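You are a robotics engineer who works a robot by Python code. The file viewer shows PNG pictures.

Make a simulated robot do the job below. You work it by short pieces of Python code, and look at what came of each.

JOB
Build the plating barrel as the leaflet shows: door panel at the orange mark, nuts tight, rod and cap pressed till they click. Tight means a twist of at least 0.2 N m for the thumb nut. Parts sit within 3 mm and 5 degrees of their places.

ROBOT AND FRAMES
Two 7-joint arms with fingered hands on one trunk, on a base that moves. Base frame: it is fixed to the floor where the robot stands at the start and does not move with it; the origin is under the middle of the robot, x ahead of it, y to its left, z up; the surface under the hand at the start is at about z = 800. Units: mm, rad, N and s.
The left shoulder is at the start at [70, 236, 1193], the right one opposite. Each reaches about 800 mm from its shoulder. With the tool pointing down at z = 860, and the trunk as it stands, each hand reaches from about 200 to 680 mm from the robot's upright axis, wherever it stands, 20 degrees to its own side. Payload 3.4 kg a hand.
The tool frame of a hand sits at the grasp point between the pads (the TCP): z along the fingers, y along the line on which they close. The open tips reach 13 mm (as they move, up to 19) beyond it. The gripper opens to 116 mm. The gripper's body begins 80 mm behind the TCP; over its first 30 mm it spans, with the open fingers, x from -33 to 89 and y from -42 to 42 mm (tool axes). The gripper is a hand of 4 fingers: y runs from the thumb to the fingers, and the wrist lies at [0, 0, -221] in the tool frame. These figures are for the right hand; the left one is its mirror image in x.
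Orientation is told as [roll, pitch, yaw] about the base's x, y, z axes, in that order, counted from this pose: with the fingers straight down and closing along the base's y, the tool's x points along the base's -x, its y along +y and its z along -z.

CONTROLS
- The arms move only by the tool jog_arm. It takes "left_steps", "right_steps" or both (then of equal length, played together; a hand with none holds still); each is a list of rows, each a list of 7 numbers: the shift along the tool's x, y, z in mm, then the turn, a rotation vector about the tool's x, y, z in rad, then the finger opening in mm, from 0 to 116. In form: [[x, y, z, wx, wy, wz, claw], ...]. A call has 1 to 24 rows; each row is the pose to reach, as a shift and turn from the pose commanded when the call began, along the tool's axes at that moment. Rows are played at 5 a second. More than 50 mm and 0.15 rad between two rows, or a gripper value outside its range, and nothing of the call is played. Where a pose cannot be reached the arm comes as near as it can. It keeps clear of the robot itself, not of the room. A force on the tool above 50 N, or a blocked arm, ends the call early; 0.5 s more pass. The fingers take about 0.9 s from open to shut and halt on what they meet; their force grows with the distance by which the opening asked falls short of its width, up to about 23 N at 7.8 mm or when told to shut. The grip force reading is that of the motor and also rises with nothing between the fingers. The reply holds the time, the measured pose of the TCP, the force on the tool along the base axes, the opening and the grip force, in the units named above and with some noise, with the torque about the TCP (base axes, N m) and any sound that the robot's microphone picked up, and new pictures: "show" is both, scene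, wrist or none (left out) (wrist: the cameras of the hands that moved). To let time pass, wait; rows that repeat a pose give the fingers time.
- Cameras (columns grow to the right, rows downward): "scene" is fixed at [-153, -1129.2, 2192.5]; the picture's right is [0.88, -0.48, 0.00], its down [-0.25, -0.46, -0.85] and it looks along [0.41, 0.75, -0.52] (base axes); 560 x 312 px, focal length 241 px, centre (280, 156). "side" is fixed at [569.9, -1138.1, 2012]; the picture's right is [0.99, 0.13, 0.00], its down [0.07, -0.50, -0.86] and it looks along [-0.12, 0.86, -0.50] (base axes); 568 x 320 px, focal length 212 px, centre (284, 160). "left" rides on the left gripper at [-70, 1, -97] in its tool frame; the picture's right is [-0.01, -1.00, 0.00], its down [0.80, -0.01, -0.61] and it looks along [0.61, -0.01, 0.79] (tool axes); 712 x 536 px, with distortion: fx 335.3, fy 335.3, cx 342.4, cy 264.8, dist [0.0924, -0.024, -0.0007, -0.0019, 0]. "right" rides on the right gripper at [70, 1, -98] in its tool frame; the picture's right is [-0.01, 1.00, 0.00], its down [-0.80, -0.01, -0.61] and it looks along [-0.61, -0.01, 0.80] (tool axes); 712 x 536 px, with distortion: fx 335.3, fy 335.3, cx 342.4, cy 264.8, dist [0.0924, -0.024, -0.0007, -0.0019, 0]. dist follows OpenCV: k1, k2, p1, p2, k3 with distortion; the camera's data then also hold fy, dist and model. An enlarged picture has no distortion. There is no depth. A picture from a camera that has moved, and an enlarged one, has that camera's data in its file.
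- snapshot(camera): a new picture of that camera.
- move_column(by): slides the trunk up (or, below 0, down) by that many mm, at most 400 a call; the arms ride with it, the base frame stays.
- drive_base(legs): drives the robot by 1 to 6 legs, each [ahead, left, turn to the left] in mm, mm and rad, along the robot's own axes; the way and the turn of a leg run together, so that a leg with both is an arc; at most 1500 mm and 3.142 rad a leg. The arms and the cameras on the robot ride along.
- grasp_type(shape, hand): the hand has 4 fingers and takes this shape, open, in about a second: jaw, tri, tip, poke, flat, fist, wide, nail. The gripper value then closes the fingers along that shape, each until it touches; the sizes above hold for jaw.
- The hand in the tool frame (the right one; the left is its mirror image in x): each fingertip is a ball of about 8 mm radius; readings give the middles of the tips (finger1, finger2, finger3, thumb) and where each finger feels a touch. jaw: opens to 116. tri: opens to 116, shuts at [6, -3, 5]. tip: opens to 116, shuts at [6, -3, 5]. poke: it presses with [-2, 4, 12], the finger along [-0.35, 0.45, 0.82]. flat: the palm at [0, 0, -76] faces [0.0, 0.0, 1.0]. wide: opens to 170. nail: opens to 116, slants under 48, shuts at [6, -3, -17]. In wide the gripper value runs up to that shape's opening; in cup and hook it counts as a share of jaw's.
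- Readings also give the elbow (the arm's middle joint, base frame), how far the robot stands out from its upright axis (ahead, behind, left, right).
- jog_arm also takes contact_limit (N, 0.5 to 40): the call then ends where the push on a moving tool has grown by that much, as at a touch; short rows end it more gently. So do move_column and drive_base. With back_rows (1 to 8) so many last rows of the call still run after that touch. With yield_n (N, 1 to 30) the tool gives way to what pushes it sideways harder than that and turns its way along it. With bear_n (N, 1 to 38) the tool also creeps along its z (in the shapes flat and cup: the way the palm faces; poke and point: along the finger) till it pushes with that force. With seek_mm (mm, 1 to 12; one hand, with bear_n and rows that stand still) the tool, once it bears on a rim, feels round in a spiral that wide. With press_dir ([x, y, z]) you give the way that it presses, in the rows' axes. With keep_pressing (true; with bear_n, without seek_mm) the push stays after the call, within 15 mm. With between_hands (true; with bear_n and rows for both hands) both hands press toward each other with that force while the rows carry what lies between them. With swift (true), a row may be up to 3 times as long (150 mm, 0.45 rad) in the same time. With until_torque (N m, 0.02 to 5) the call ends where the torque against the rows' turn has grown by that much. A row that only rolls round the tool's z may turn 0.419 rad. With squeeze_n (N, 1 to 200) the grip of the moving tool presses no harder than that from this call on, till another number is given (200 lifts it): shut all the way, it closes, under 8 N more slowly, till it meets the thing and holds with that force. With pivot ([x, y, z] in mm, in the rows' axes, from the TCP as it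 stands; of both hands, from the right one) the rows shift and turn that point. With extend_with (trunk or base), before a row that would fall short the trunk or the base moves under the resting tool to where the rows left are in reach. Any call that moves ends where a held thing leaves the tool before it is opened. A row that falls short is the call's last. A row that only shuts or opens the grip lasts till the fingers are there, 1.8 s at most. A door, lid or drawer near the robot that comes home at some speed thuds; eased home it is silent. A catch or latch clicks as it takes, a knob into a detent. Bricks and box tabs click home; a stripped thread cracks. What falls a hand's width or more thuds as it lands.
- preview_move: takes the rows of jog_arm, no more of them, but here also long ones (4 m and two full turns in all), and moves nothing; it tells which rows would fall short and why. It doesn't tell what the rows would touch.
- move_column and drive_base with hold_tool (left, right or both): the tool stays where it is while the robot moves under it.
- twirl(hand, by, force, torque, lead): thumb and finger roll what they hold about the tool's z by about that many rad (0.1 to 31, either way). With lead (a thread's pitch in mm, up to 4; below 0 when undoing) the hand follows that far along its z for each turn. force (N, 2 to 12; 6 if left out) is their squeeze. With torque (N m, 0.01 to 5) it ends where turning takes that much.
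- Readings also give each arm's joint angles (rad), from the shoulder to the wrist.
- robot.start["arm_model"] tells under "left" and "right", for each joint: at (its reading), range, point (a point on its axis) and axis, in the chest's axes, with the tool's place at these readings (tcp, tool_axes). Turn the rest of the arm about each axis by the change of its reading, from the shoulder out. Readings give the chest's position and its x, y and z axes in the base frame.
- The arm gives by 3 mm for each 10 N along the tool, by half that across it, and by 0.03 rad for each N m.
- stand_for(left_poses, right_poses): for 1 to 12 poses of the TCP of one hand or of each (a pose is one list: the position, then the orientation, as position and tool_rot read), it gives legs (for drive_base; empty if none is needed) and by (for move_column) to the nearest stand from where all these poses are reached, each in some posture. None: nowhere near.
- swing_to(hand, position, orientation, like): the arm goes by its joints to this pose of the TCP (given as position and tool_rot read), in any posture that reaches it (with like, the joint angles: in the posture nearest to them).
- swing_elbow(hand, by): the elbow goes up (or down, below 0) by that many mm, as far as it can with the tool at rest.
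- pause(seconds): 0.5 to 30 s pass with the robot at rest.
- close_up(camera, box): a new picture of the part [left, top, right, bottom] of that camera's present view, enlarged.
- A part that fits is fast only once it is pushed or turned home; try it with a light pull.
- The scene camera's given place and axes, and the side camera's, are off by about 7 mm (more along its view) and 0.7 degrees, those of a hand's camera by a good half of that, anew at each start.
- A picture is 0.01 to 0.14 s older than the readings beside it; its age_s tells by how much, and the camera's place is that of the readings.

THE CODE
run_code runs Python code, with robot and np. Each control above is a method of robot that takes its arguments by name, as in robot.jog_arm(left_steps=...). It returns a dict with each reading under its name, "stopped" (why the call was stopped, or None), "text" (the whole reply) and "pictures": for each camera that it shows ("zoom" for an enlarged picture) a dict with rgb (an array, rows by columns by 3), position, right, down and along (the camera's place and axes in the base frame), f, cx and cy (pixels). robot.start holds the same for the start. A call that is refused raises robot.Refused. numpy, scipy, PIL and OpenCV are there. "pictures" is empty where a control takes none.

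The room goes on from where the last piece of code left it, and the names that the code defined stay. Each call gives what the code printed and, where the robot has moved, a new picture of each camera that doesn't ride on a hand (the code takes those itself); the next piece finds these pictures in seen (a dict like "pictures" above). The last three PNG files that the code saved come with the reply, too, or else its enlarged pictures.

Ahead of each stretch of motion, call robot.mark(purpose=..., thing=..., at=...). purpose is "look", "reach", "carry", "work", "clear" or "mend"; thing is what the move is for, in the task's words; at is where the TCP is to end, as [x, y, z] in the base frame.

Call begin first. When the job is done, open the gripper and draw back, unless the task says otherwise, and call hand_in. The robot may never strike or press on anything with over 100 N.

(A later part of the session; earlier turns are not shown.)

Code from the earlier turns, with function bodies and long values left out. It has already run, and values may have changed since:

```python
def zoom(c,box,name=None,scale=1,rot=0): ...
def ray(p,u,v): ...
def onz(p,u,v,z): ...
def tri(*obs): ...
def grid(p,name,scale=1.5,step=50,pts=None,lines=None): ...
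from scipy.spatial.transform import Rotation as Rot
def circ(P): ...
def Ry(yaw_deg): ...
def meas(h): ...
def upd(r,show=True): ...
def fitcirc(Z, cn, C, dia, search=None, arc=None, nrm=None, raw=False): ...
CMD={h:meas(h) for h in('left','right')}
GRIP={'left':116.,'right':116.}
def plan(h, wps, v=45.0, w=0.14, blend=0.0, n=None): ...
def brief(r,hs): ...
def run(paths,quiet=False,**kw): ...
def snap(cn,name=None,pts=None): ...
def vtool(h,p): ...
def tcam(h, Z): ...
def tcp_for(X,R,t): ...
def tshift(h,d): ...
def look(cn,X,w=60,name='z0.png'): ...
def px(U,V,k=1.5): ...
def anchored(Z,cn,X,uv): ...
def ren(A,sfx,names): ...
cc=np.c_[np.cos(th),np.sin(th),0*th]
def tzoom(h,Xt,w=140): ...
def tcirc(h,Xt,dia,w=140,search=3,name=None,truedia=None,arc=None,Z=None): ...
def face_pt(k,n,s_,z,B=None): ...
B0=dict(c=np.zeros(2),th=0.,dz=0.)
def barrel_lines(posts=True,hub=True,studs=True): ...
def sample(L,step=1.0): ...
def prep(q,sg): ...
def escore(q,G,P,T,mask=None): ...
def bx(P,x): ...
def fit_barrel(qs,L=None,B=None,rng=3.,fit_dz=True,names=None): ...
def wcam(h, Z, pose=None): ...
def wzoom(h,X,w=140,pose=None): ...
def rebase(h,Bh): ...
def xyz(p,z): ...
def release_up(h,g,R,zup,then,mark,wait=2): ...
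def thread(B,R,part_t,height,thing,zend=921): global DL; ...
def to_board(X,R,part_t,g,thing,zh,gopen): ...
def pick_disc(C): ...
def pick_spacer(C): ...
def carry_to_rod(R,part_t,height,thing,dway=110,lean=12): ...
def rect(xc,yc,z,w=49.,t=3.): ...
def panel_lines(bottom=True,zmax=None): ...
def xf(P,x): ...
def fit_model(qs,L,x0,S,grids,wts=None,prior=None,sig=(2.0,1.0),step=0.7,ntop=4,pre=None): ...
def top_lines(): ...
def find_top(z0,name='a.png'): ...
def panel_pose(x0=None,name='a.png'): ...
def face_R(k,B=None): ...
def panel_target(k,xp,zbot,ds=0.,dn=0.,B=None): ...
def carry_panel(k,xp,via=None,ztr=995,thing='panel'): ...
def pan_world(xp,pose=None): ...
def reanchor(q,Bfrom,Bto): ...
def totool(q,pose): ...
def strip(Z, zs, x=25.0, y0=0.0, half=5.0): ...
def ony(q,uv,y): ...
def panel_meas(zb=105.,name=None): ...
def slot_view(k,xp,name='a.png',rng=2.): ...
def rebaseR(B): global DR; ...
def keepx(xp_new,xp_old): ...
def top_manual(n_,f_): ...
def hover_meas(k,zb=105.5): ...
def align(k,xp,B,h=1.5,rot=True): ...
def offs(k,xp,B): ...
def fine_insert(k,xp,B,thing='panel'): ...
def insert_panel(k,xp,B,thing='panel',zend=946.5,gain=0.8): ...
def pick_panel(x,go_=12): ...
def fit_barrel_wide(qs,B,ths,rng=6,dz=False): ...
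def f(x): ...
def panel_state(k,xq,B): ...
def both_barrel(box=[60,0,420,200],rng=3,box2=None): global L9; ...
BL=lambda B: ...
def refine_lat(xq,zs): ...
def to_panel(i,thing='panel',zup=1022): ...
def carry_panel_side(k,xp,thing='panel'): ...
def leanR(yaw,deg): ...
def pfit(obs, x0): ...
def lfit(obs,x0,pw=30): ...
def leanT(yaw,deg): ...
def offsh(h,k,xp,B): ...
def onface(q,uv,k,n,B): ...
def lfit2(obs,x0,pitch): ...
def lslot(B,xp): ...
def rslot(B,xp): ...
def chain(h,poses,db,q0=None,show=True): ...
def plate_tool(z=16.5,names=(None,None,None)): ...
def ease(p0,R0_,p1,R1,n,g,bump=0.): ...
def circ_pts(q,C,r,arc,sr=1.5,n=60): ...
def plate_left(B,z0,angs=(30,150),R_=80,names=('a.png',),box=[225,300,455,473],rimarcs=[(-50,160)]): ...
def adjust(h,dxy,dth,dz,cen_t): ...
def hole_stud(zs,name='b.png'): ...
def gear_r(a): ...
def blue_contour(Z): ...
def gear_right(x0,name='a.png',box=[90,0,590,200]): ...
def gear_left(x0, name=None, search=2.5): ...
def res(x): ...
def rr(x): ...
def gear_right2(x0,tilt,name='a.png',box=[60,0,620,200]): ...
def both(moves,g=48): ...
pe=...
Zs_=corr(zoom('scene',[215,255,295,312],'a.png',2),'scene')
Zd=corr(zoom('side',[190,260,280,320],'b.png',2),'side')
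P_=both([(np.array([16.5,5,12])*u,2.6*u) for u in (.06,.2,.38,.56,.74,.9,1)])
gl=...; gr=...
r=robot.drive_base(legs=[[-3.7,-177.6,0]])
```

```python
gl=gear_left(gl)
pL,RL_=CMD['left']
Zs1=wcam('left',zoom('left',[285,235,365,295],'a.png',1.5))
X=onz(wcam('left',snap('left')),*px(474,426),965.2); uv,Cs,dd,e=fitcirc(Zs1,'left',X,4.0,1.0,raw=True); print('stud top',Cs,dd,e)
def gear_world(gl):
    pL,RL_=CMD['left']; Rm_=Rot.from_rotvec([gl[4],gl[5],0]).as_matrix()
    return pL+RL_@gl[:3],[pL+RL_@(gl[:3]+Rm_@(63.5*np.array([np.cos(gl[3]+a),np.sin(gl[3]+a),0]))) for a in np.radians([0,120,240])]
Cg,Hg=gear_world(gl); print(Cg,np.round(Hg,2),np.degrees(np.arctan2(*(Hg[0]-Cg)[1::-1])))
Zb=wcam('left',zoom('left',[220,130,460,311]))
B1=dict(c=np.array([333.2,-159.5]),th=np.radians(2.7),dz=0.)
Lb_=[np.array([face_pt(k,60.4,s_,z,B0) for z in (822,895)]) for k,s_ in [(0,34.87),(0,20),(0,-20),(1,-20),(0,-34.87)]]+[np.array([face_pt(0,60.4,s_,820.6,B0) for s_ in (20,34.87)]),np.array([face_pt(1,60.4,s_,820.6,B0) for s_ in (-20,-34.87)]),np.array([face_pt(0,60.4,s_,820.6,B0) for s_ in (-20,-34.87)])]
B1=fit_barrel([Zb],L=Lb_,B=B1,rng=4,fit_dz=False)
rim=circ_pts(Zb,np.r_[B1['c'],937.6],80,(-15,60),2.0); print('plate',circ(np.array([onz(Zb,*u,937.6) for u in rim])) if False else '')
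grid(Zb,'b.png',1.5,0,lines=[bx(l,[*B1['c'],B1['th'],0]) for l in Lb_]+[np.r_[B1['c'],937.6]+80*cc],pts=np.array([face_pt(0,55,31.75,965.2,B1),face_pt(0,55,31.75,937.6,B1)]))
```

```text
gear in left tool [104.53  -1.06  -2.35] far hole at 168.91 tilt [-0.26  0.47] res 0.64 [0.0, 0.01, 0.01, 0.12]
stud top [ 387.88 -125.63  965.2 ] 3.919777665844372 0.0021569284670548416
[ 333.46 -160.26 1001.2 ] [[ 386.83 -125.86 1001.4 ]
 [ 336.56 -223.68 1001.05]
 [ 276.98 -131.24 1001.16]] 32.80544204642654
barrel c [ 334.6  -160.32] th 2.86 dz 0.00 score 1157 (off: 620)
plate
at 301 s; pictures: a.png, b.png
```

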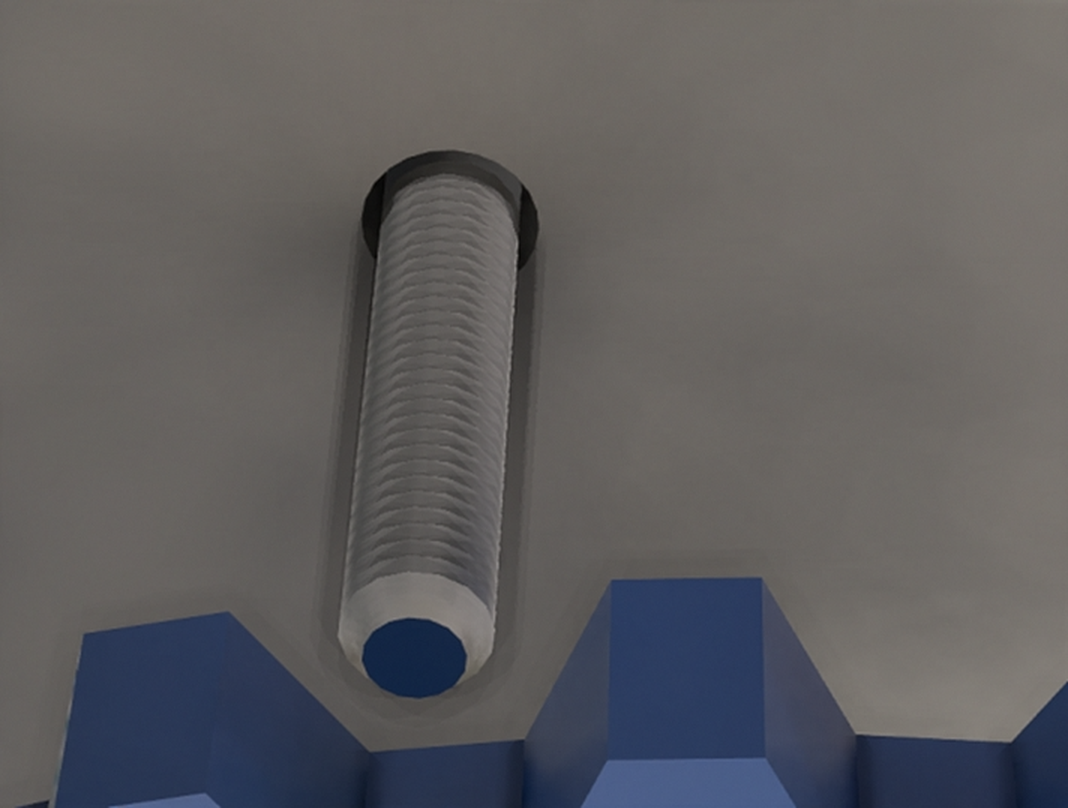

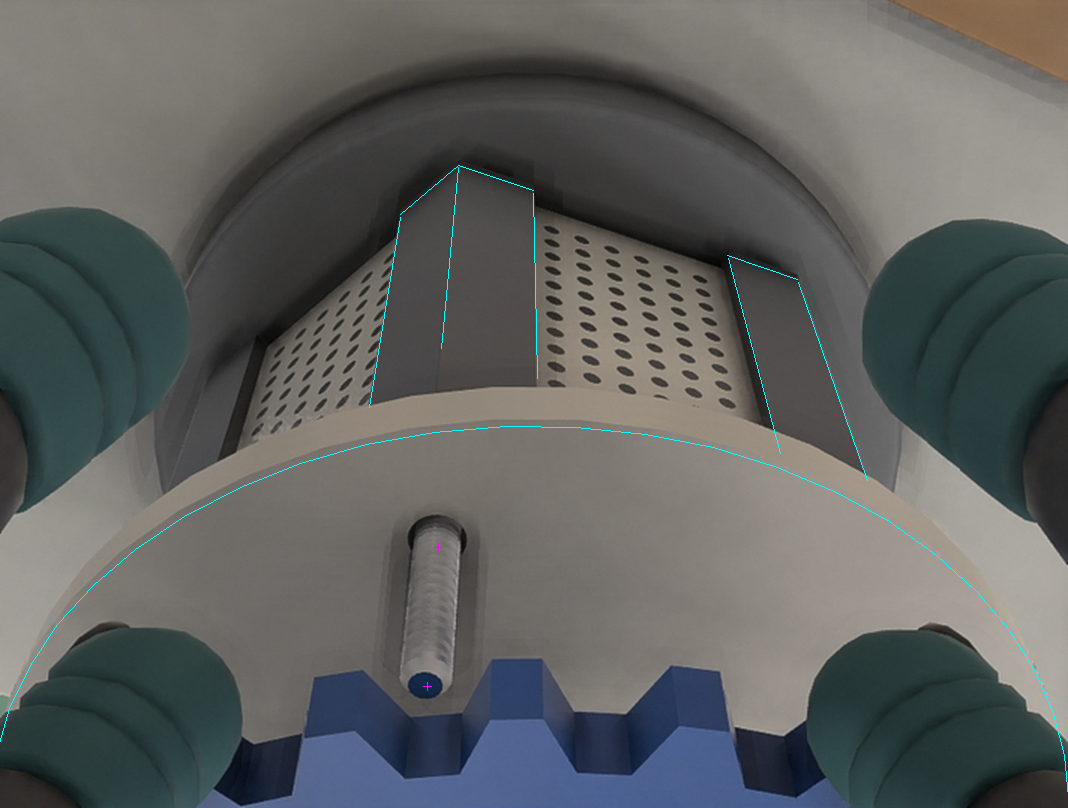

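```python
r=run(both([(np.array([1.35*u,0.2*u,z]),0) for u,z in [(.3,-2),(.6,-7),(.9,-13),(1,-19),(1,-23),(1,-24.7)]]),bear_n=16,between_hands=True)
gl=gear_left(gl); Cg,Hg=gear_world(gl); print(Cg,np.round(Hg,2),np.degrees(np.arctan2(*(Hg[0]-Cg)[1::-1])))
Zb=wcam('left',zoom('left',[220,130,460,311])); B1=fit_barrel([Zb],L=Lb_,B=B1,rng=3,fit_dz=False)
Zrod=wcam('left',zoom('left',[295,390,385,458],'a.png',1.5)); Zst=wcam('left',zoom('left',[280,240,360,300],'b.png',1.5)); Zrh=wcam('right',zoom('right',[60,0,150,68],'c.png',1.5))
```

```text
right p [235.5, -199.7, 974.3] rot [-0.23, -0.63, -158.54] F [-14.8, -7.6, -0.8] T [-0.03, 0.07, -0.17] w 47.4 gf 0.0 q [1.314, -0.26, -2.005, 1.576, -1.827, 1.215, -0.012]
left p [430.6, -120.3, 975.1] rot [-0.17, -0.63, 21.66] F [13.7, 7.3, -0.8] T [0.03, -0.1, -0.19] w 47.5 gf 0.0 q [1.131, 0.887, -1.618, 1.78, -1.95, 1.253, -0.229]
  > left_touch: [-, [24.4, 30.9, 3.6], [23.8, -30.0, 4.7], -]
  > right_touch: [[23.9, 32.1, 2.3], -, -, [24.2, -30.1, 5.4]]
  > left joints allow a turn about the tool's z of: [2.793, -3.316]
  > right joints allow a turn about the tool's z of: [3.316, -2.967]
gear in left tool [104.54  -1.41  -2.07] far hole at 168.70 tilt [-0.11  0.29] res 0.32 [0.0, 0.01, 0.01, 0.06]
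[ 333.94 -160.2   976.03] [[ 387.22 -125.65  976.38]
 [ 337.22 -223.61  975.97]
 [ 277.38 -131.33  975.73]] 32.961452749120056
barrel c [ 333.69 -159.92] th 2.70 dz 0.00 score 1234 (off: 644)
at 303 s; pictures: scene, side, a.png, b.png, c.png
```

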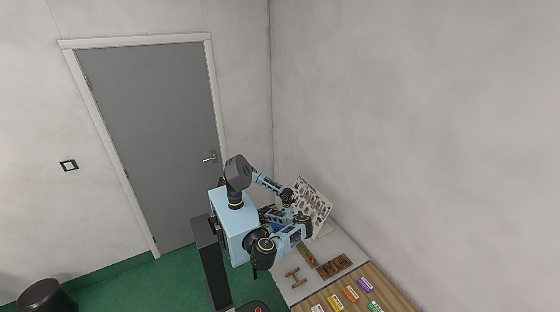

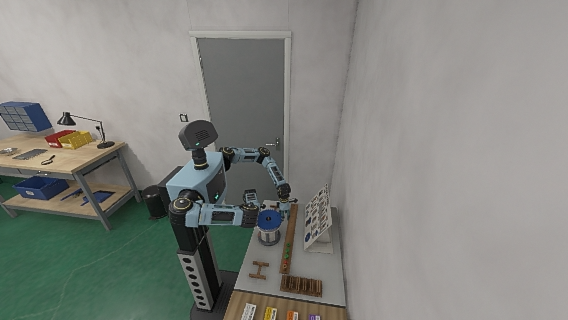

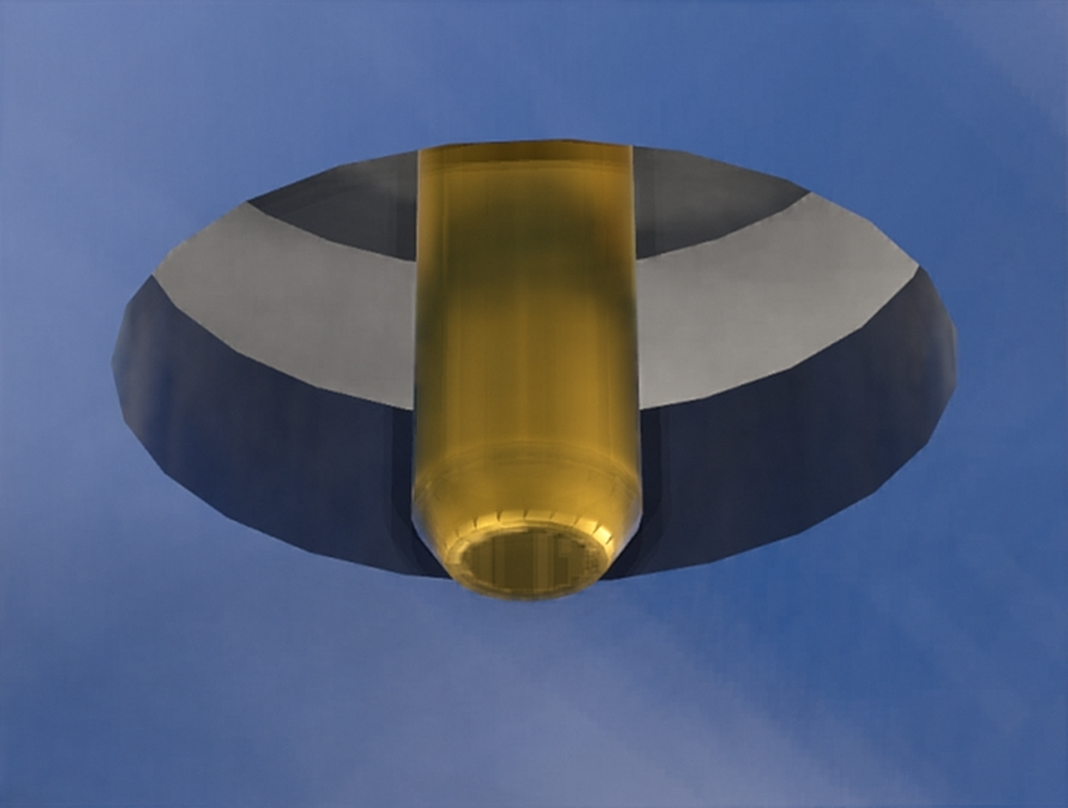

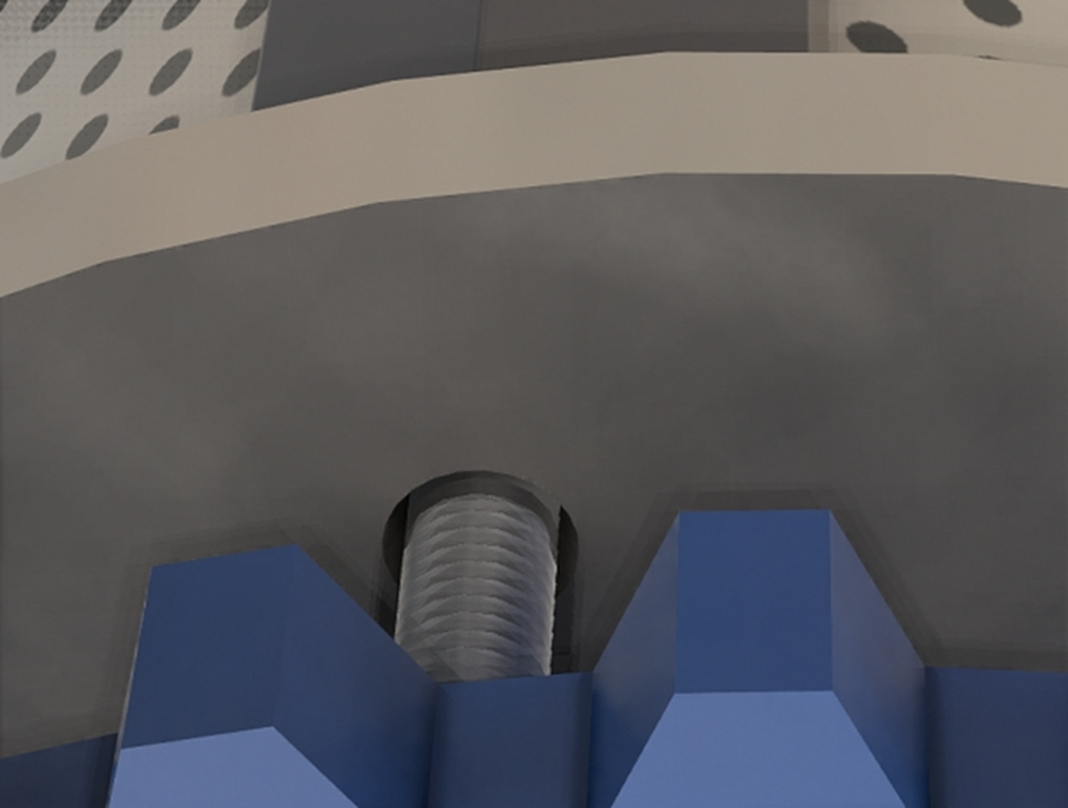

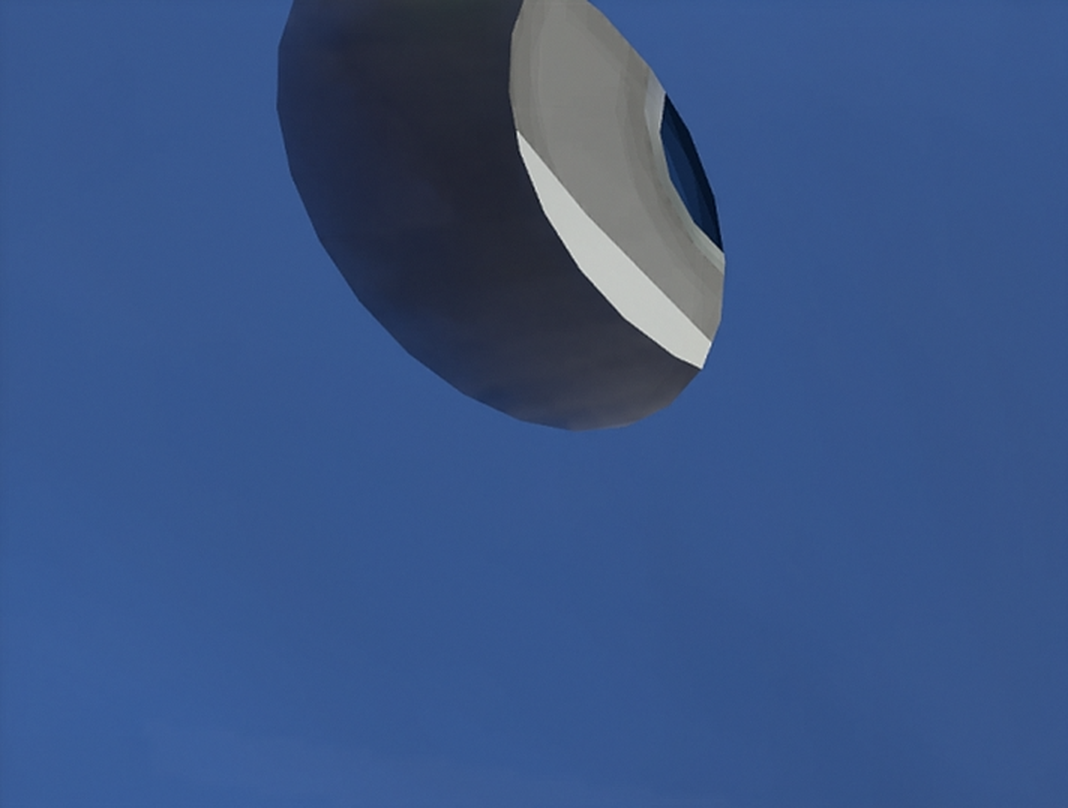

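```python
r=robot.move_column(by=-30.5,contact_limit=4); upd(r,False); brief(r,['right','left']); CMD['right']=meas('right'); CMD['left']=meas('left')
snap('right','a.png'); snap('left','b.png'); look('side',np.array([333,-160,940.]),50,'c.png');
```

```text
right p [235.6, -199.6, 943.8] rot [-0.23, -0.74, -158.42] F [-14.0, -7.4, -2.5] T [-0.03, 0.1, -0.13] w 47.5 gf 0.0 q [1.311, -0.26, -2.007, 1.573, -1.831, 1.215, -0.014]
left p [431.6, -120.4, 946.2] rot [-0.17, -0.63, 21.66] F [13.0, 6.7, -0.2] T [0.03, -0.06, -0.18] w 47.3 gf 0.0 q [1.127, 0.887, -1.618, 1.778, -1.951, 1.251, -0.23]
  > left_touch: [-, [23.9, 31.3, 3.6], [23.6, -30.1, 4.5], -]
  > right_touch: [[24.3, 32.9, 3.6], -, -, [23.9, -30.6, 5.0]]
at 305 s; pictures: scene, side, a.png, b.png, c.png
```

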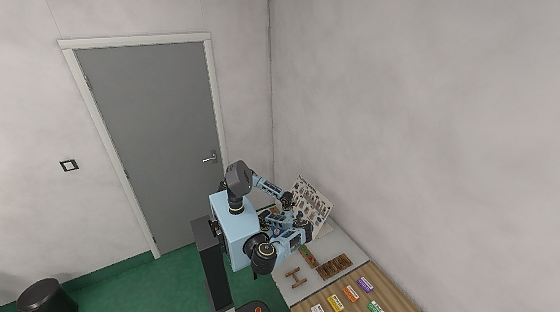

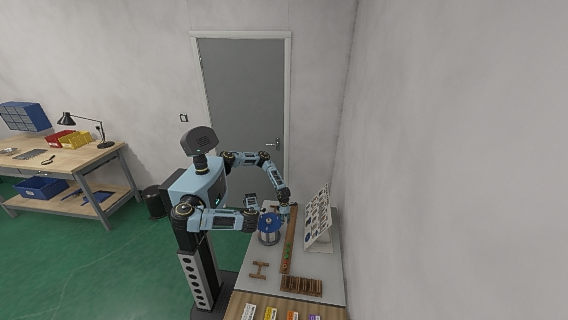

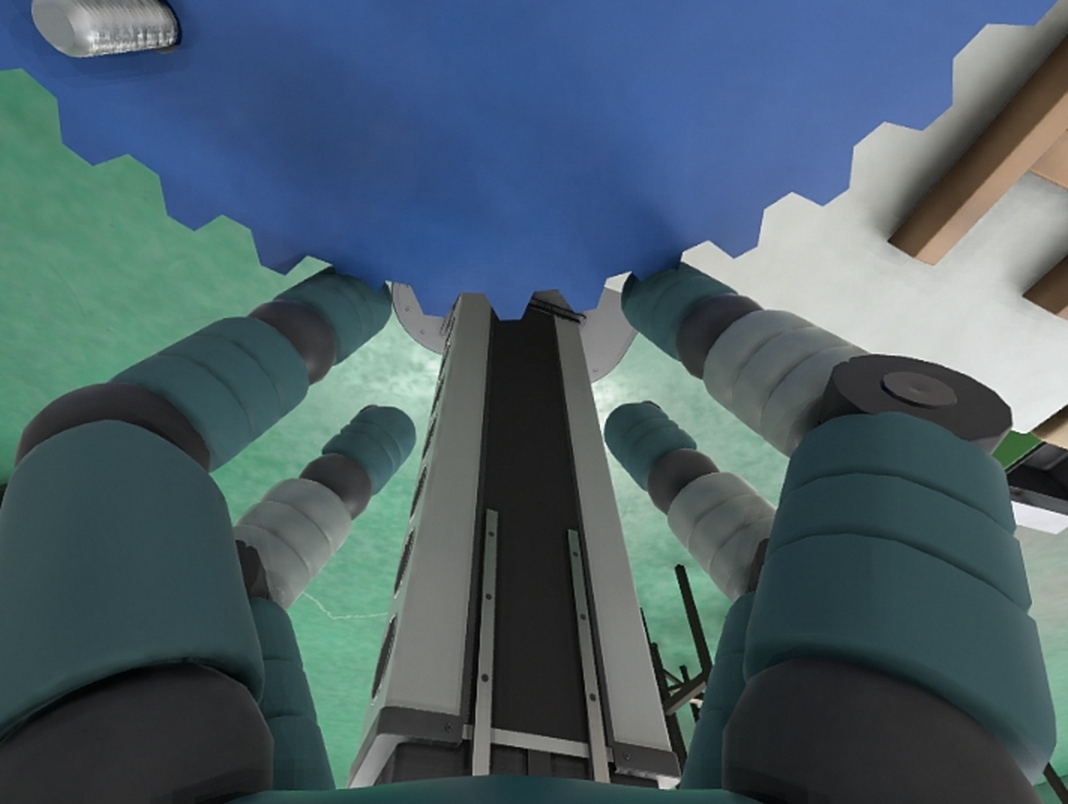

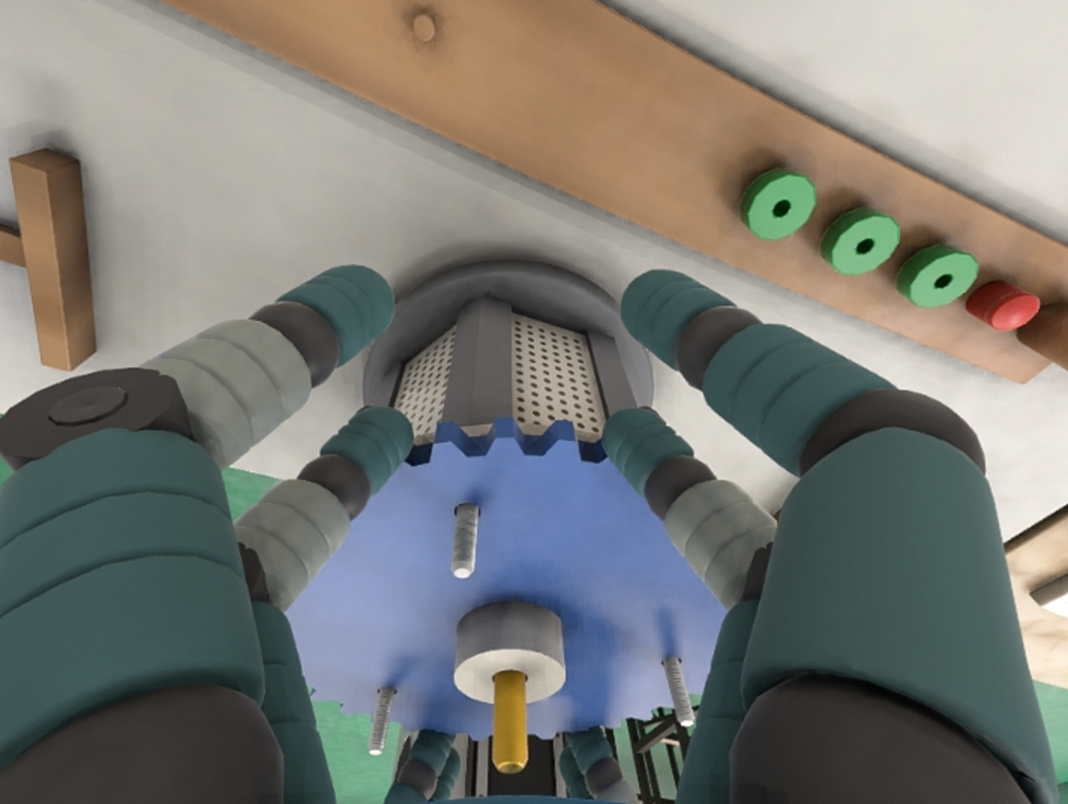

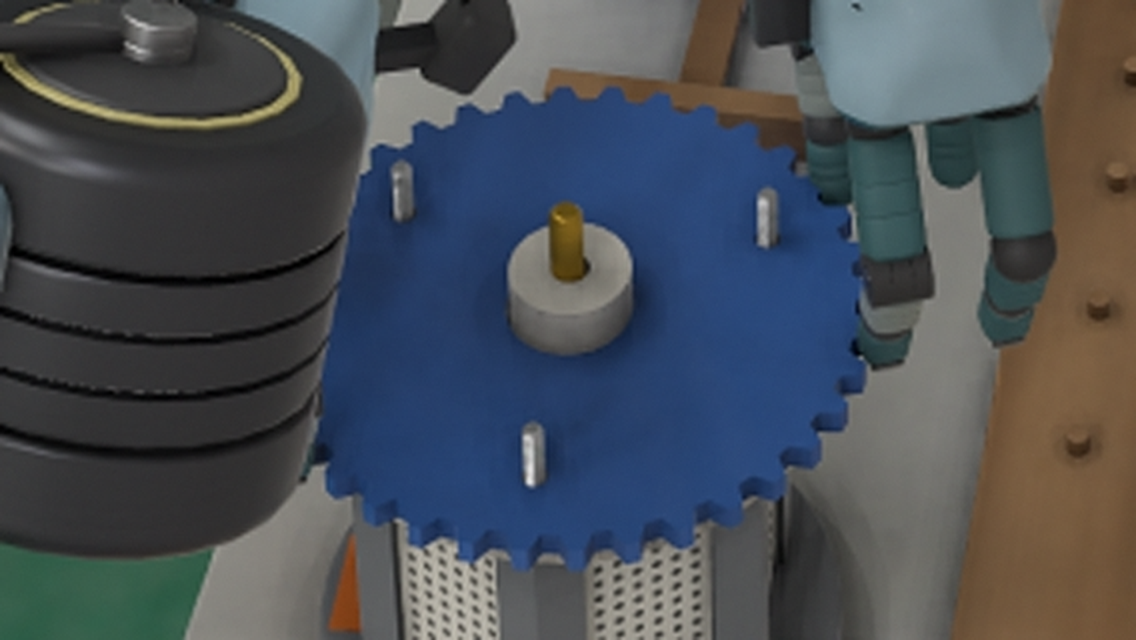

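```python
q=tcam('right',snap('right'))
def onx(q,uv,x): o,d=ray(q,*uv); return o+d*(x-o[0])/d[0]
for w_,pts in [(48,[(352,300),(298,340),(105,430),(922,395)]),(22,[(425,298),(345,335),(170,412),(850,385)]),(2,[(470,300),(410,338),(245,405),(783,372)])]:
    print(w_,[np.round(onx(q,px(*uv),19 if i<3 else 22)[1:]) for i,uv in enumerate(pts)])
Zn=wcam('left',zoom('left',[480,100,710,273],'a.png',1.5))
NUT=[]
for uv in [(782,208),(865,246),(943,281)]:
    X=onz(wcam('left',snap('left')),*px(*uv),826.5); Z=wzoom('left',X,70); uv_,C,dd,e=fitcirc(Z,'left',X,6.7,1.5,raw=True); print(C,round(dd,2)); NUT.append(C)
Zn2=look('side',np.array([476,-285,820.]),30,'b.png')
```

```text
48 [array([-32.,   1.]), array([-38., -16.]), array([-55., -40.]), array([ 58., -39.])]
22 [array([-17.,   2.]), array([-30., -14.]), array([-49., -36.]), array([ 50., -36.])]
2 [array([-7.,  0.]), array([-17., -15.]), array([-39., -35.]), array([ 42., -33.])]
[ 477.49 -223.55  826.5 ] 6.79
[ 477.24 -266.89  826.5 ] 6.79
[ 476.97 -310.23  826.5 ] 6.79
at 305 s; pictures: a.png, b.png
```

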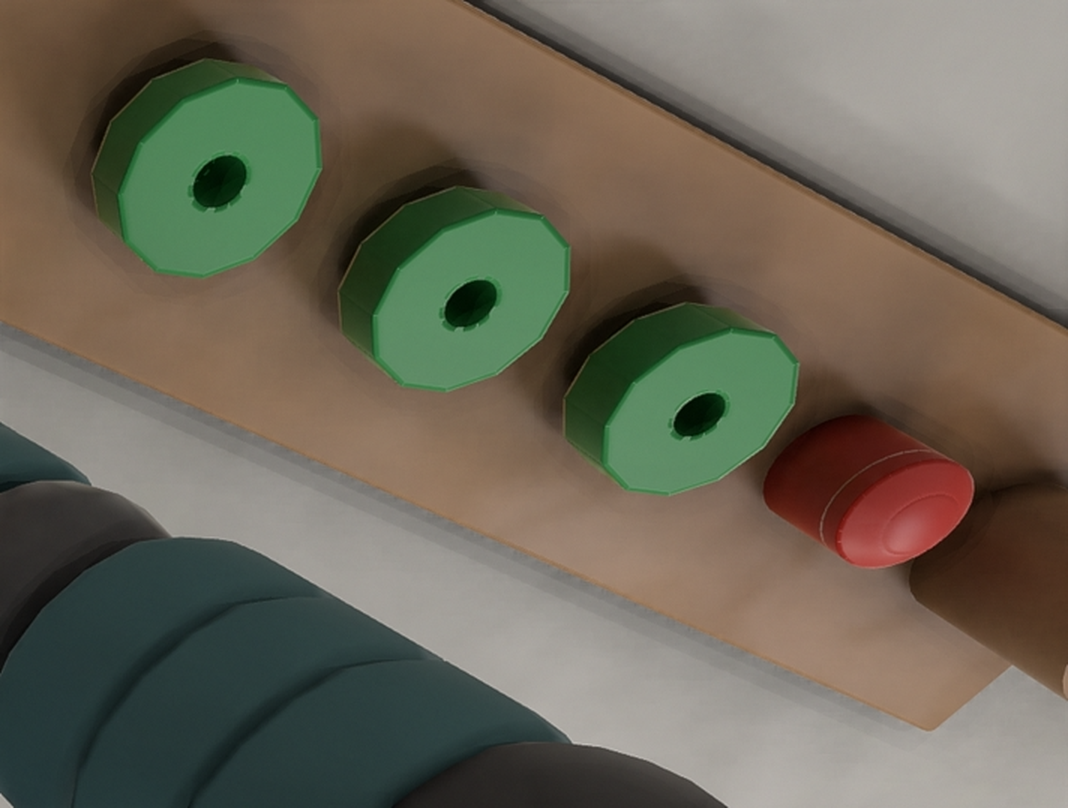

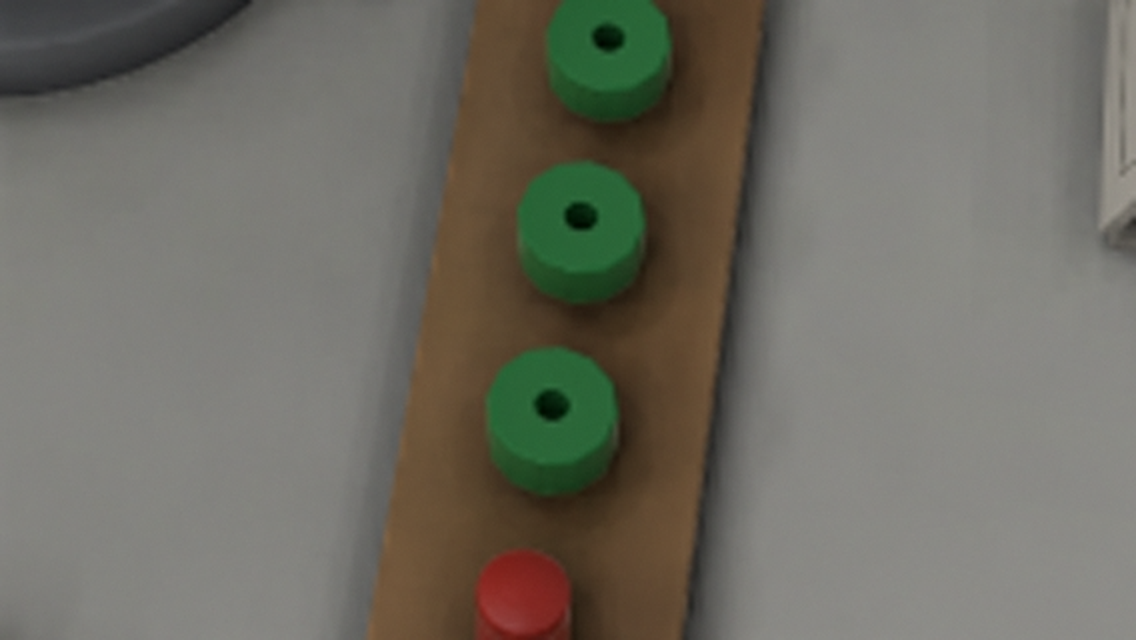

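```python
def handpts(w,wfar=None):
    # spheres (along toward camera from the pinch, lateral, height above ball centre, r)
    S=[]
    for x,w_,near in ((0,w,1),(-38,w if wfar is None else wfar,0)):
        K=np.array([[w_/2+8,0,8],[w_/2+8+10-0.06*w_,17,8.5],[40+0.35*w_,39,12.5],[22,90,12]])
        for sg in (1,-1):
            for a,b in zip(K,K[1:]):
                for u in np.linspace(0,1,7): k=a+(b-a)*u; S.append((x,sg*k[0],k[1],k[2]))
    for z in range(92,165,8):
        for x in (-40,-19,2):
            for y in (-30,0,30): S.append((x,y,z,12))
    for z in range(112,146,8): S+= [(-73,0,z,8),(-60,0,z,8)]
    for z in range(98,118,8): S+= [(57,0,z,14),(35,0,z+8,12)]
    return np.array(S)
BC=np.array([333.7,-159.9]); TH=2.7
STUD=[BC+63.5*np.array([np.cos(np.radians(TH+a)),np.sin(np.radians(TH+a))]) for a in (30,150,270)]
def clr(S,c,zb,cam,obs):
    a=np.radians(cam); P=np.c_[c[0]+S[:,0]*np.cos(a)-S[:,1]*np.sin(a),c[1]+S[:,0]*np.sin(a)+S[:,1]*np.cos(a),zb+S[:,2]]; out=[]
    for (o,r,z0,z1) in obs:
        dr=np.linalg.norm(P[:,:2]-o,axis=1)-r; dz=np.maximum(z0-P[:,2],P[:,2]-z1); d=np.where((dr>0)&(dz>0),np.hypot(dr,dz),np.maximum(dr,dz))-S[:,3]; out.append(d.min())
    return np.array(out)
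CAP=np.array([476.5,-351.]); bar=[(BC,90,929,946),(BC,70,800,930),(BC,81,800,821)]
items=[(n[:2],13.3,811,826.5) for n in NUT]+[(CAP,9,811,829.4),(np.array([476.3,-389.]),14,811,836)]
for i in range(4):
    c=items[i][0]; obs=bar+items[i+1:]; w_=33 if i<3 else 26; zb=822 if i<3 else 823
    print('item',i,[(cam,int(min(min(clr(handpts(w_),c,zb+dz,cam,obs).min() for dz in range(0,130,6)),clr(handpts(w_-12,0),c,zb,cam,obs).min()))) for cam in range(-130,150,10)])
top=[(BC,18,940,961.6),(BC,4.7,940,984.4)]
print('turn (camera direction from outward)',[(cam,np.round(clr(handpts(32),STUD[0],956.5,32.7+cam,top)).astype(int).tolist(),int(clr(handpts(22,0),STUD[0],956.5,32.7+cam,top).min())) for cam in range(0,190,15)])
```

```text
item 0 [(-130, 6), (-120, 3), (-110, 3), (-100, -1), (-90, -6), (-80, -9), (-70, -8), (-60, -4), (-50, 0), (-40, -8), (-30, -12), (-20, -13), (-10, -9), (0, -5), (10, -3), (20, -7), (30, -9), (40, -9), (50, -12), (60, -12), (70, -12), (80, -12), (90, -11), (100, -12), (110, -12), (120, -12), (130, -12), (140, -8)]
item 1 [(-130, 11), (-120, 16), (-110, 18), (-100, 13), (-90, 12), (-80, 14), (-70, 18), (-60, 15), (-50, 11), (-40, 6), (-30, 2), (-20, -1), (-10, -4), (0, -5), (10, -3), (20, -1), (30, -2), (40, -9), (50, -12), (60, -12), (70, -12), (80, -12), (90, -11), (100, -12), (110, -12), (120, -12), (130, -12), (140, -8)]
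item 2 [(-130, 14), (-120, 18), (-110, 21), (-100, 24), (-90, 27), (-80, 24), (-70, 21), (-60, 17), (-50, 13), (-40, 8), (-30, 3), (-20, 0), (-10, -3), (0, -4), (10, -3), (20, 0), (30, 1), (40, -5), (50, -10), (60, -11), (70, -12), (80, -14), (90, -8), (100, -14), (110, -12), (120, -12), (130, -9), (140, -4)]
item 3 [(-130, 6), (-120, 10), (-110, 13), (-100, 16), (-90, 18), (-80, 16), (-70, 13), (-60, 10), (-50, 6), (-40, 1), (-30, -2), (-20, -6), (-10, -9), (0, -9), (10, -9), (20, -6), (30, -2), (40, -8), (50, -13), (60, -16), (70, -18), (80, -20), (90, -14), (100, -20), (110, -17), (120, -16), (130, -13), (140, -8)]
turn (camera direction from outward) [(0, [9, 22], 0), (15, [-1, 12], -2), (30, [-8, 3], 0), (45, [-7, -8], -2), (60, [2, -3], 3), (75, [11, 6], 7), (90, [9, 1], 3), (105, [11, 6], 7), (120, [15, 17], 17), (135, [22, 29], 23), (150, [29, 41], 29), (165, [36, 49], 35), (180, [42, 55], 40)]
at 305 s; pictures: none, as the robot has not moved
```

```python
c=items[0][0]; obs=bar+items[1:]
print([(cam,np.round(np.min([clr(handpts(33),c,822+dz,cam,obs) for dz in range(0,130,6)],0)[:4]).astype(int).tolist()) for cam in range(-165,-105,5)])
PIN=np.array([-19.,0,4.5])
def pin_tcp(X,yaw,t=PIN): return tcp_for(np.array(X,float),Ry(yaw),t),Ry(yaw)
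db=np.zeros(3)
q=chain('left',[((470,-170,965),Ry(-30)),((480,-200,965),Ry(-90)),pin_tcp([*c,900],-135),pin_tcp([*c,822],-135),pin_tcp([*STUD[0],990],-110),pin_tcp([*STUD[0],957],-110),pin_tcp([*items[1][0],822],-70),pin_tcp([*STUD[1],990],-27),pin_tcp([*STUD[1],957],-27),pin_tcp([*items[2][0],822],-60),pin_tcp([*STUD[2],990],40),pin_tcp([*CAP,823],-70),pin_tcp([*BC,1000],-30)],db)
q=chain('right',[((230,-210,1020),Ry(190)),((250,-300,1040),Ry(130)),((290,-400,1040),Ry(80))],db)
```

```text
[(-165, [14, 34, 51, -3]), (-160, [19, 39, 48, -1]), (-155, [21, 41, 45, 1]), (-150, [17, 37, 43, 3]), (-145, [14, 34, 40, 5]), (-140, [11, 31, 38, 7]), (-135, [8, 28, 37, 10]), (-130, [6, 26, 36, 12]), (-125, [5, 25, 35, 14]), (-120, [4, 24, 34, 16]), (-115, [3, 23, 34, 19]), (-110, [3, 23, 34, 21])]
left [ 470 -170  965] yaw 330 err 0.0 0.000 margin 0.71 j6 [ 1.25  0.69 -1.66  1.62 -1.85  1.29 -1.11] elbow [ 283.   58. 1282.]
left [ 480 -200  965] yaw 270 err 0.0 0.000 margin 0.74 j6 [ 1.3   0.57 -1.72  1.53 -1.8   1.27 -2.13] elbow [ 301.   32. 1287.]
left [ 491. -210.  904.] yaw 225 err 0.0 0.000 margin 0.04 j7 [ 1.26  0.43 -1.86  1.31 -1.76  1.11 -2.96] elbow [ 311.   -2. 1271.]
left [ 491. -210.  826.] yaw 225 err 0.0 0.067 margin 0.00 j7 [ 1.16  0.27 -1.99  1.01 -1.67  0.92 -3.  ] elbow [ 309.  -44. 1238.]
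left [ 394. -108.  994.] yaw 250 err 0.0 0.000 margin 0.48 j4 [ 1.44  1.03 -1.88  2.04 -1.83  1.24 -2.43] elbow [ 226.  129. 1327.]
left [ 394. -108.  962.] yaw 250 err 0.0 0.000 margin 0.54 j4 [ 1.3   1.01 -1.82  1.97 -1.91  1.2  -2.44] elbow [ 227.  124. 1305.]
left [ 471. -249.  826.] yaw 290 err 0.0 0.000 margin 0.66 j2 [ 1.01  0.26 -1.73  1.06 -1.94  1.06 -1.85] elbow [ 294.  -51. 1209.]
left [ 260. -122.  994.] yaw 333 err 0.0 0.000 margin 0.01 j4 [ 1.06  1.26 -1.68  2.5  -2.16  1.36 -0.72] elbow [ 161.  159. 1299.]
left [ 260. -122.  962.] yaw 333 err 0.0 0.000 margin 0.09 j4 [ 0.95  1.22 -1.68  2.43 -2.25  1.31 -0.72] elbow [ 163.  154. 1284.]
left [ 467. -294.  826.] yaw 300 err 0.0 0.000 margin 0.52 j2 [ 0.98  0.12 -1.69  0.95 -1.98  1.1  -1.65] elbow [ 292.  -88. 1201.]
left [ 322. -236.  994.] yaw 40 err 0.0 0.000 margin 0.34 j4 [ 1.11  0.72 -1.6   2.17 -2.05  1.5   0.61] elbow [ 267.   65. 1256.]
left [ 470. -333.  828.] yaw 290 err 0.0 0.000 margin 0.36 j2 [ 1.   -0.05 -1.75  0.76 -1.9   1.07 -1.84] elbow [ 292. -133. 1206.]
left [ 317. -150. 1004.] yaw 330 err 0.0 0.000 margin 0.19 j4 [ 1.23  1.06 -1.7   2.32 -2.    1.38 -0.78] elbow [ 214.  132. 1300.]
right [ 230 -210 1020] yaw 190 err 0.0 0.000 margin 0.24 j2 [ 1.35 -0.17 -1.8   1.78 -1.82  1.43  0.24] elbow [ 324. -492. 1295.]
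right [ 250 -300 1040] yaw 130 err 0.0 0.000 margin 0.41 j4 [ 1.45  0.17 -1.8   2.11 -1.81  1.41  1.27] elbow [ 337. -584. 1319.]
right [ 290 -400 1040] yaw 80 err 0.0 0.000 margin 0.23 j4 [ 1.46  0.6  -1.82  2.29 -1.85  1.4   1.9 ] elbow [ 305. -696. 1324.]
at 305 s; pictures: none, as the robot has not moved
```

```python
c=items[0][0]; out=np.array([0.915,-0.403])
for cam in (-125,-115,-105,-95):
    print(cam,[int(clr(handpts(33),c+out*max(0,min(20,(dz-14)*0.4)),822+dz,cam,bar+items[1:]).min()) for dz in range(0,140,10)],[int(clr(handpts(33),c,822+dz,cam,bar).min()) for dz in range(0,140,10)])
```

```text
-125 [14, 15, 19, 26, 25, 23, 23, 24, 24, 24, 27, 32, 38, 45] [24, 24, 24, 21, 16, 11, 6, 4, 4, 5, 10, 17, 24, 32]
-115 [18, 19, 23, 25, 24, 22, 22, 23, 23, 23, 26, 31, 37, 44] [23, 23, 23, 20, 15, 10, 5, 3, 3, 3, 9, 16, 24, 31]
-105 [22, 22, 24, 24, 23, 21, 20, 21, 21, 21, 24, 29, 36, 43] [22, 22, 22, 19, 14, 9, 4, 2, 2, 3, 8, 15, 23, 30]
-95 [15, 15, 17, 19, 17, 16, 14, 15, 15, 15, 19, 24, 32, 39] [15, 15, 15, 13, 8, 3, -1, -4, -4, -2, 4, 11, 19, 25]
at 305 s; pictures: none, as the robot has not moved
```

```python
pR,RR=CMD['right']; pL,RL_=CMD['left']
robot.mark(purpose='clear',thing='blue gear',at=tshift('right',[-14,0,0]).tolist())
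r=run({'right':[(tshift('right',[-d,0,z]),RR,48) for d,z in ((1.5,1),(5,1),(14,0))],'left':[(tshift('left',[-d,0,z]),RL_,48) for d,z in ((1.5,1),(5,1),(14,0))]})
Zg=wcam('left',zoom('left',[225,300,485,530],'a.png',1.5))
robot.mark(purpose='reach',thing='thumb nut 1',at=pin_tcp([*items[0][0],822],-110)[0].tolist())
r=robot.grasp_type(shape='tip',hand='left'); upd(r,False); brief(r,['left']); GRIP['left']=r['left_gripper_width']; print(r['left_fingertips'])
```

```text
right p [228.0, -204.0, 942.2] rot [0.0, -0.06, -158.48] F [-0.7, 0.3, 0.2] T [0.0, 0.02, 0.02] w 46.8 gf 0.1 q [1.314, -0.257, -2.018, 1.613, -1.855, 1.213, 0.028]
left p [441.1, -117.8, 943.6] rot [-0.06, 0.06, 21.83] F [-0.2, 1.1, -0.1] T [0.0, -0.03, -0.02] w 46.2 gf 0.0 q [1.131, 0.869, -1.609, 1.728, -1.927, 1.251, -0.265]
  > left joints allow a turn about the tool's z of: [2.793, -3.316]
  > right joints allow a turn about the tool's z of: [3.316, -2.967]
left p [441.0, -117.6, 943.5] rot [-0.06, 0.06, 21.83] F [-0.6, -0.8, -0.1] T [0.01, 0.0, -0.01] w 115.2 gf 0.0 q [1.131, 0.869, -1.609, 1.728, -1.927, 1.251, -0.265]
[[-18.8, 64.2, 5.8], [19.1, 65.1, 5.0], [18.6, -64.9, 4.7], [-18.3, -64.4, 5.6]]
at 307 s; pictures: scene, side, a.png
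```

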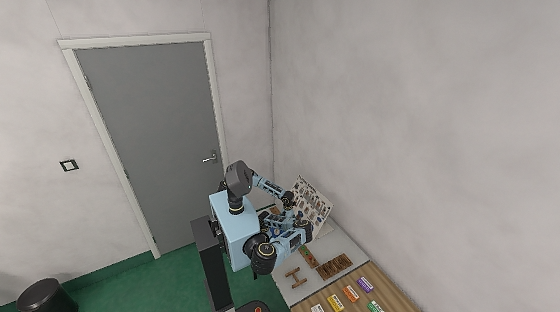

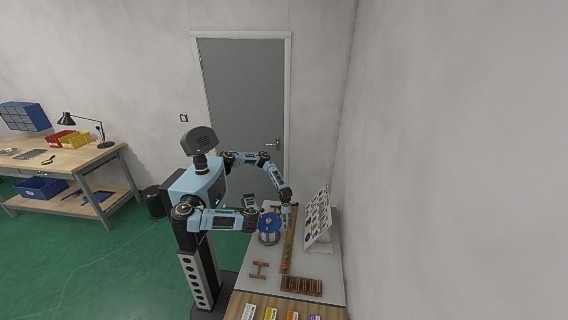

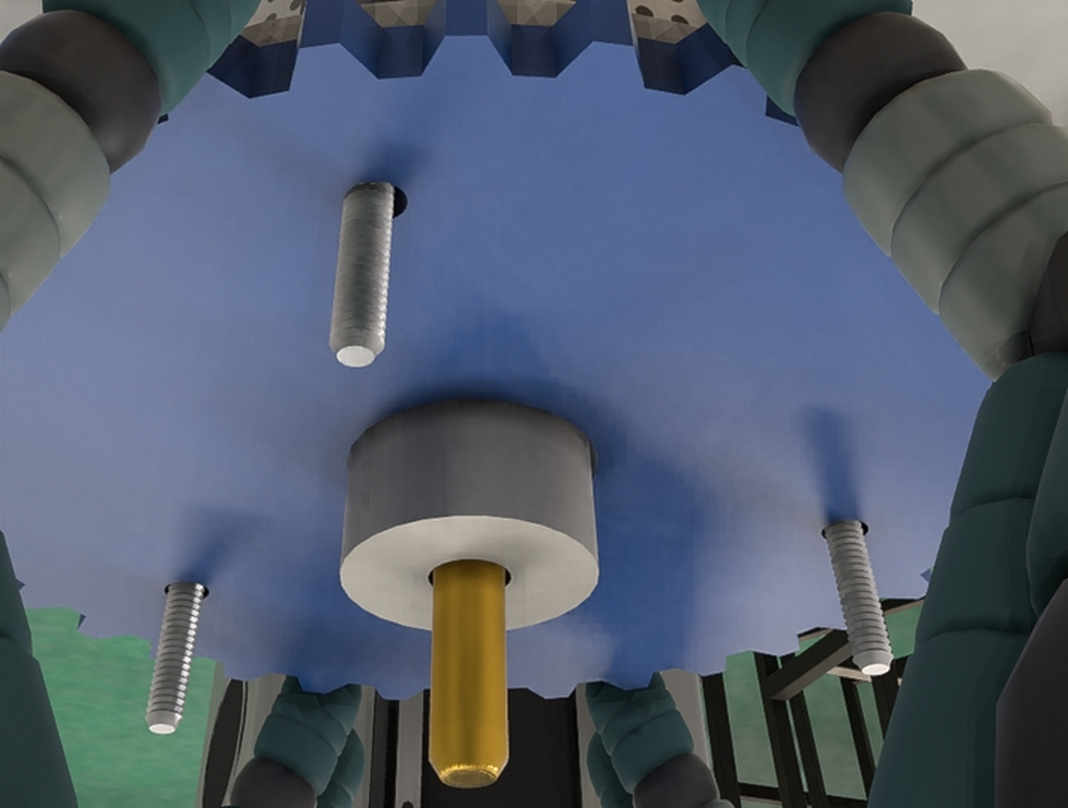

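```python
pR,RR=CMD['right']; pL,RL_=CMD['left']
c=items[0][0]; th_,Rh=pin_tcp([*(c+out*15),876],-110)
wl=[(pL+[10,-6,42],Ry(14),84,26),(np.array([490,-180,990.]),Ry(-40),50,40),(xyz(th_,965)+[6,0,0],Ry(-92),36,40),(th_,Rh,34,32)]
pl=plan('left',wl,w=0.147,blend=0.4)
wr=[(xyz(pR,1012),RR,52,24),(np.array([250,-300,1040.]),Ry(140),75,40),(np.array([290,-395,1040.]),Ry(80),96,40)]
pr=plan('right',wr,w=0.147,blend=0.4); print(len(pl),len(pr))
r=run({'left':pl,'right':pr})
snap('left','a.png'); snap('right','b.png');
```

```text
17 18
left p [492.7, -214.9, 878.6] rot [-0.63, -0.46, -109.89] F [-0.7, -0.6, 0.2] T [0.01, 0.03, -0.01] w 32.3 gf 0.2 q [1.133, 0.389, -1.737, 1.185, -1.838, 1.126, -2.595]
right p [293.4, -394.0, 1041.3] rot [-0.92, -0.63, 79.98] F [0.5, -0.3, -0.6] T [-0.03, -0.02, 0.01] w 96.6 gf 0.0 q [1.415, 0.581, -1.778, 2.269, -1.881, 1.431, 1.897]
  > left joints allow a turn about the tool's z of: [0.349, -5.76]
  > right joints allow a turn about the tool's z of: [1.222, -4.887]
at 312 s; pictures: scene, side, a.png, b.png
```

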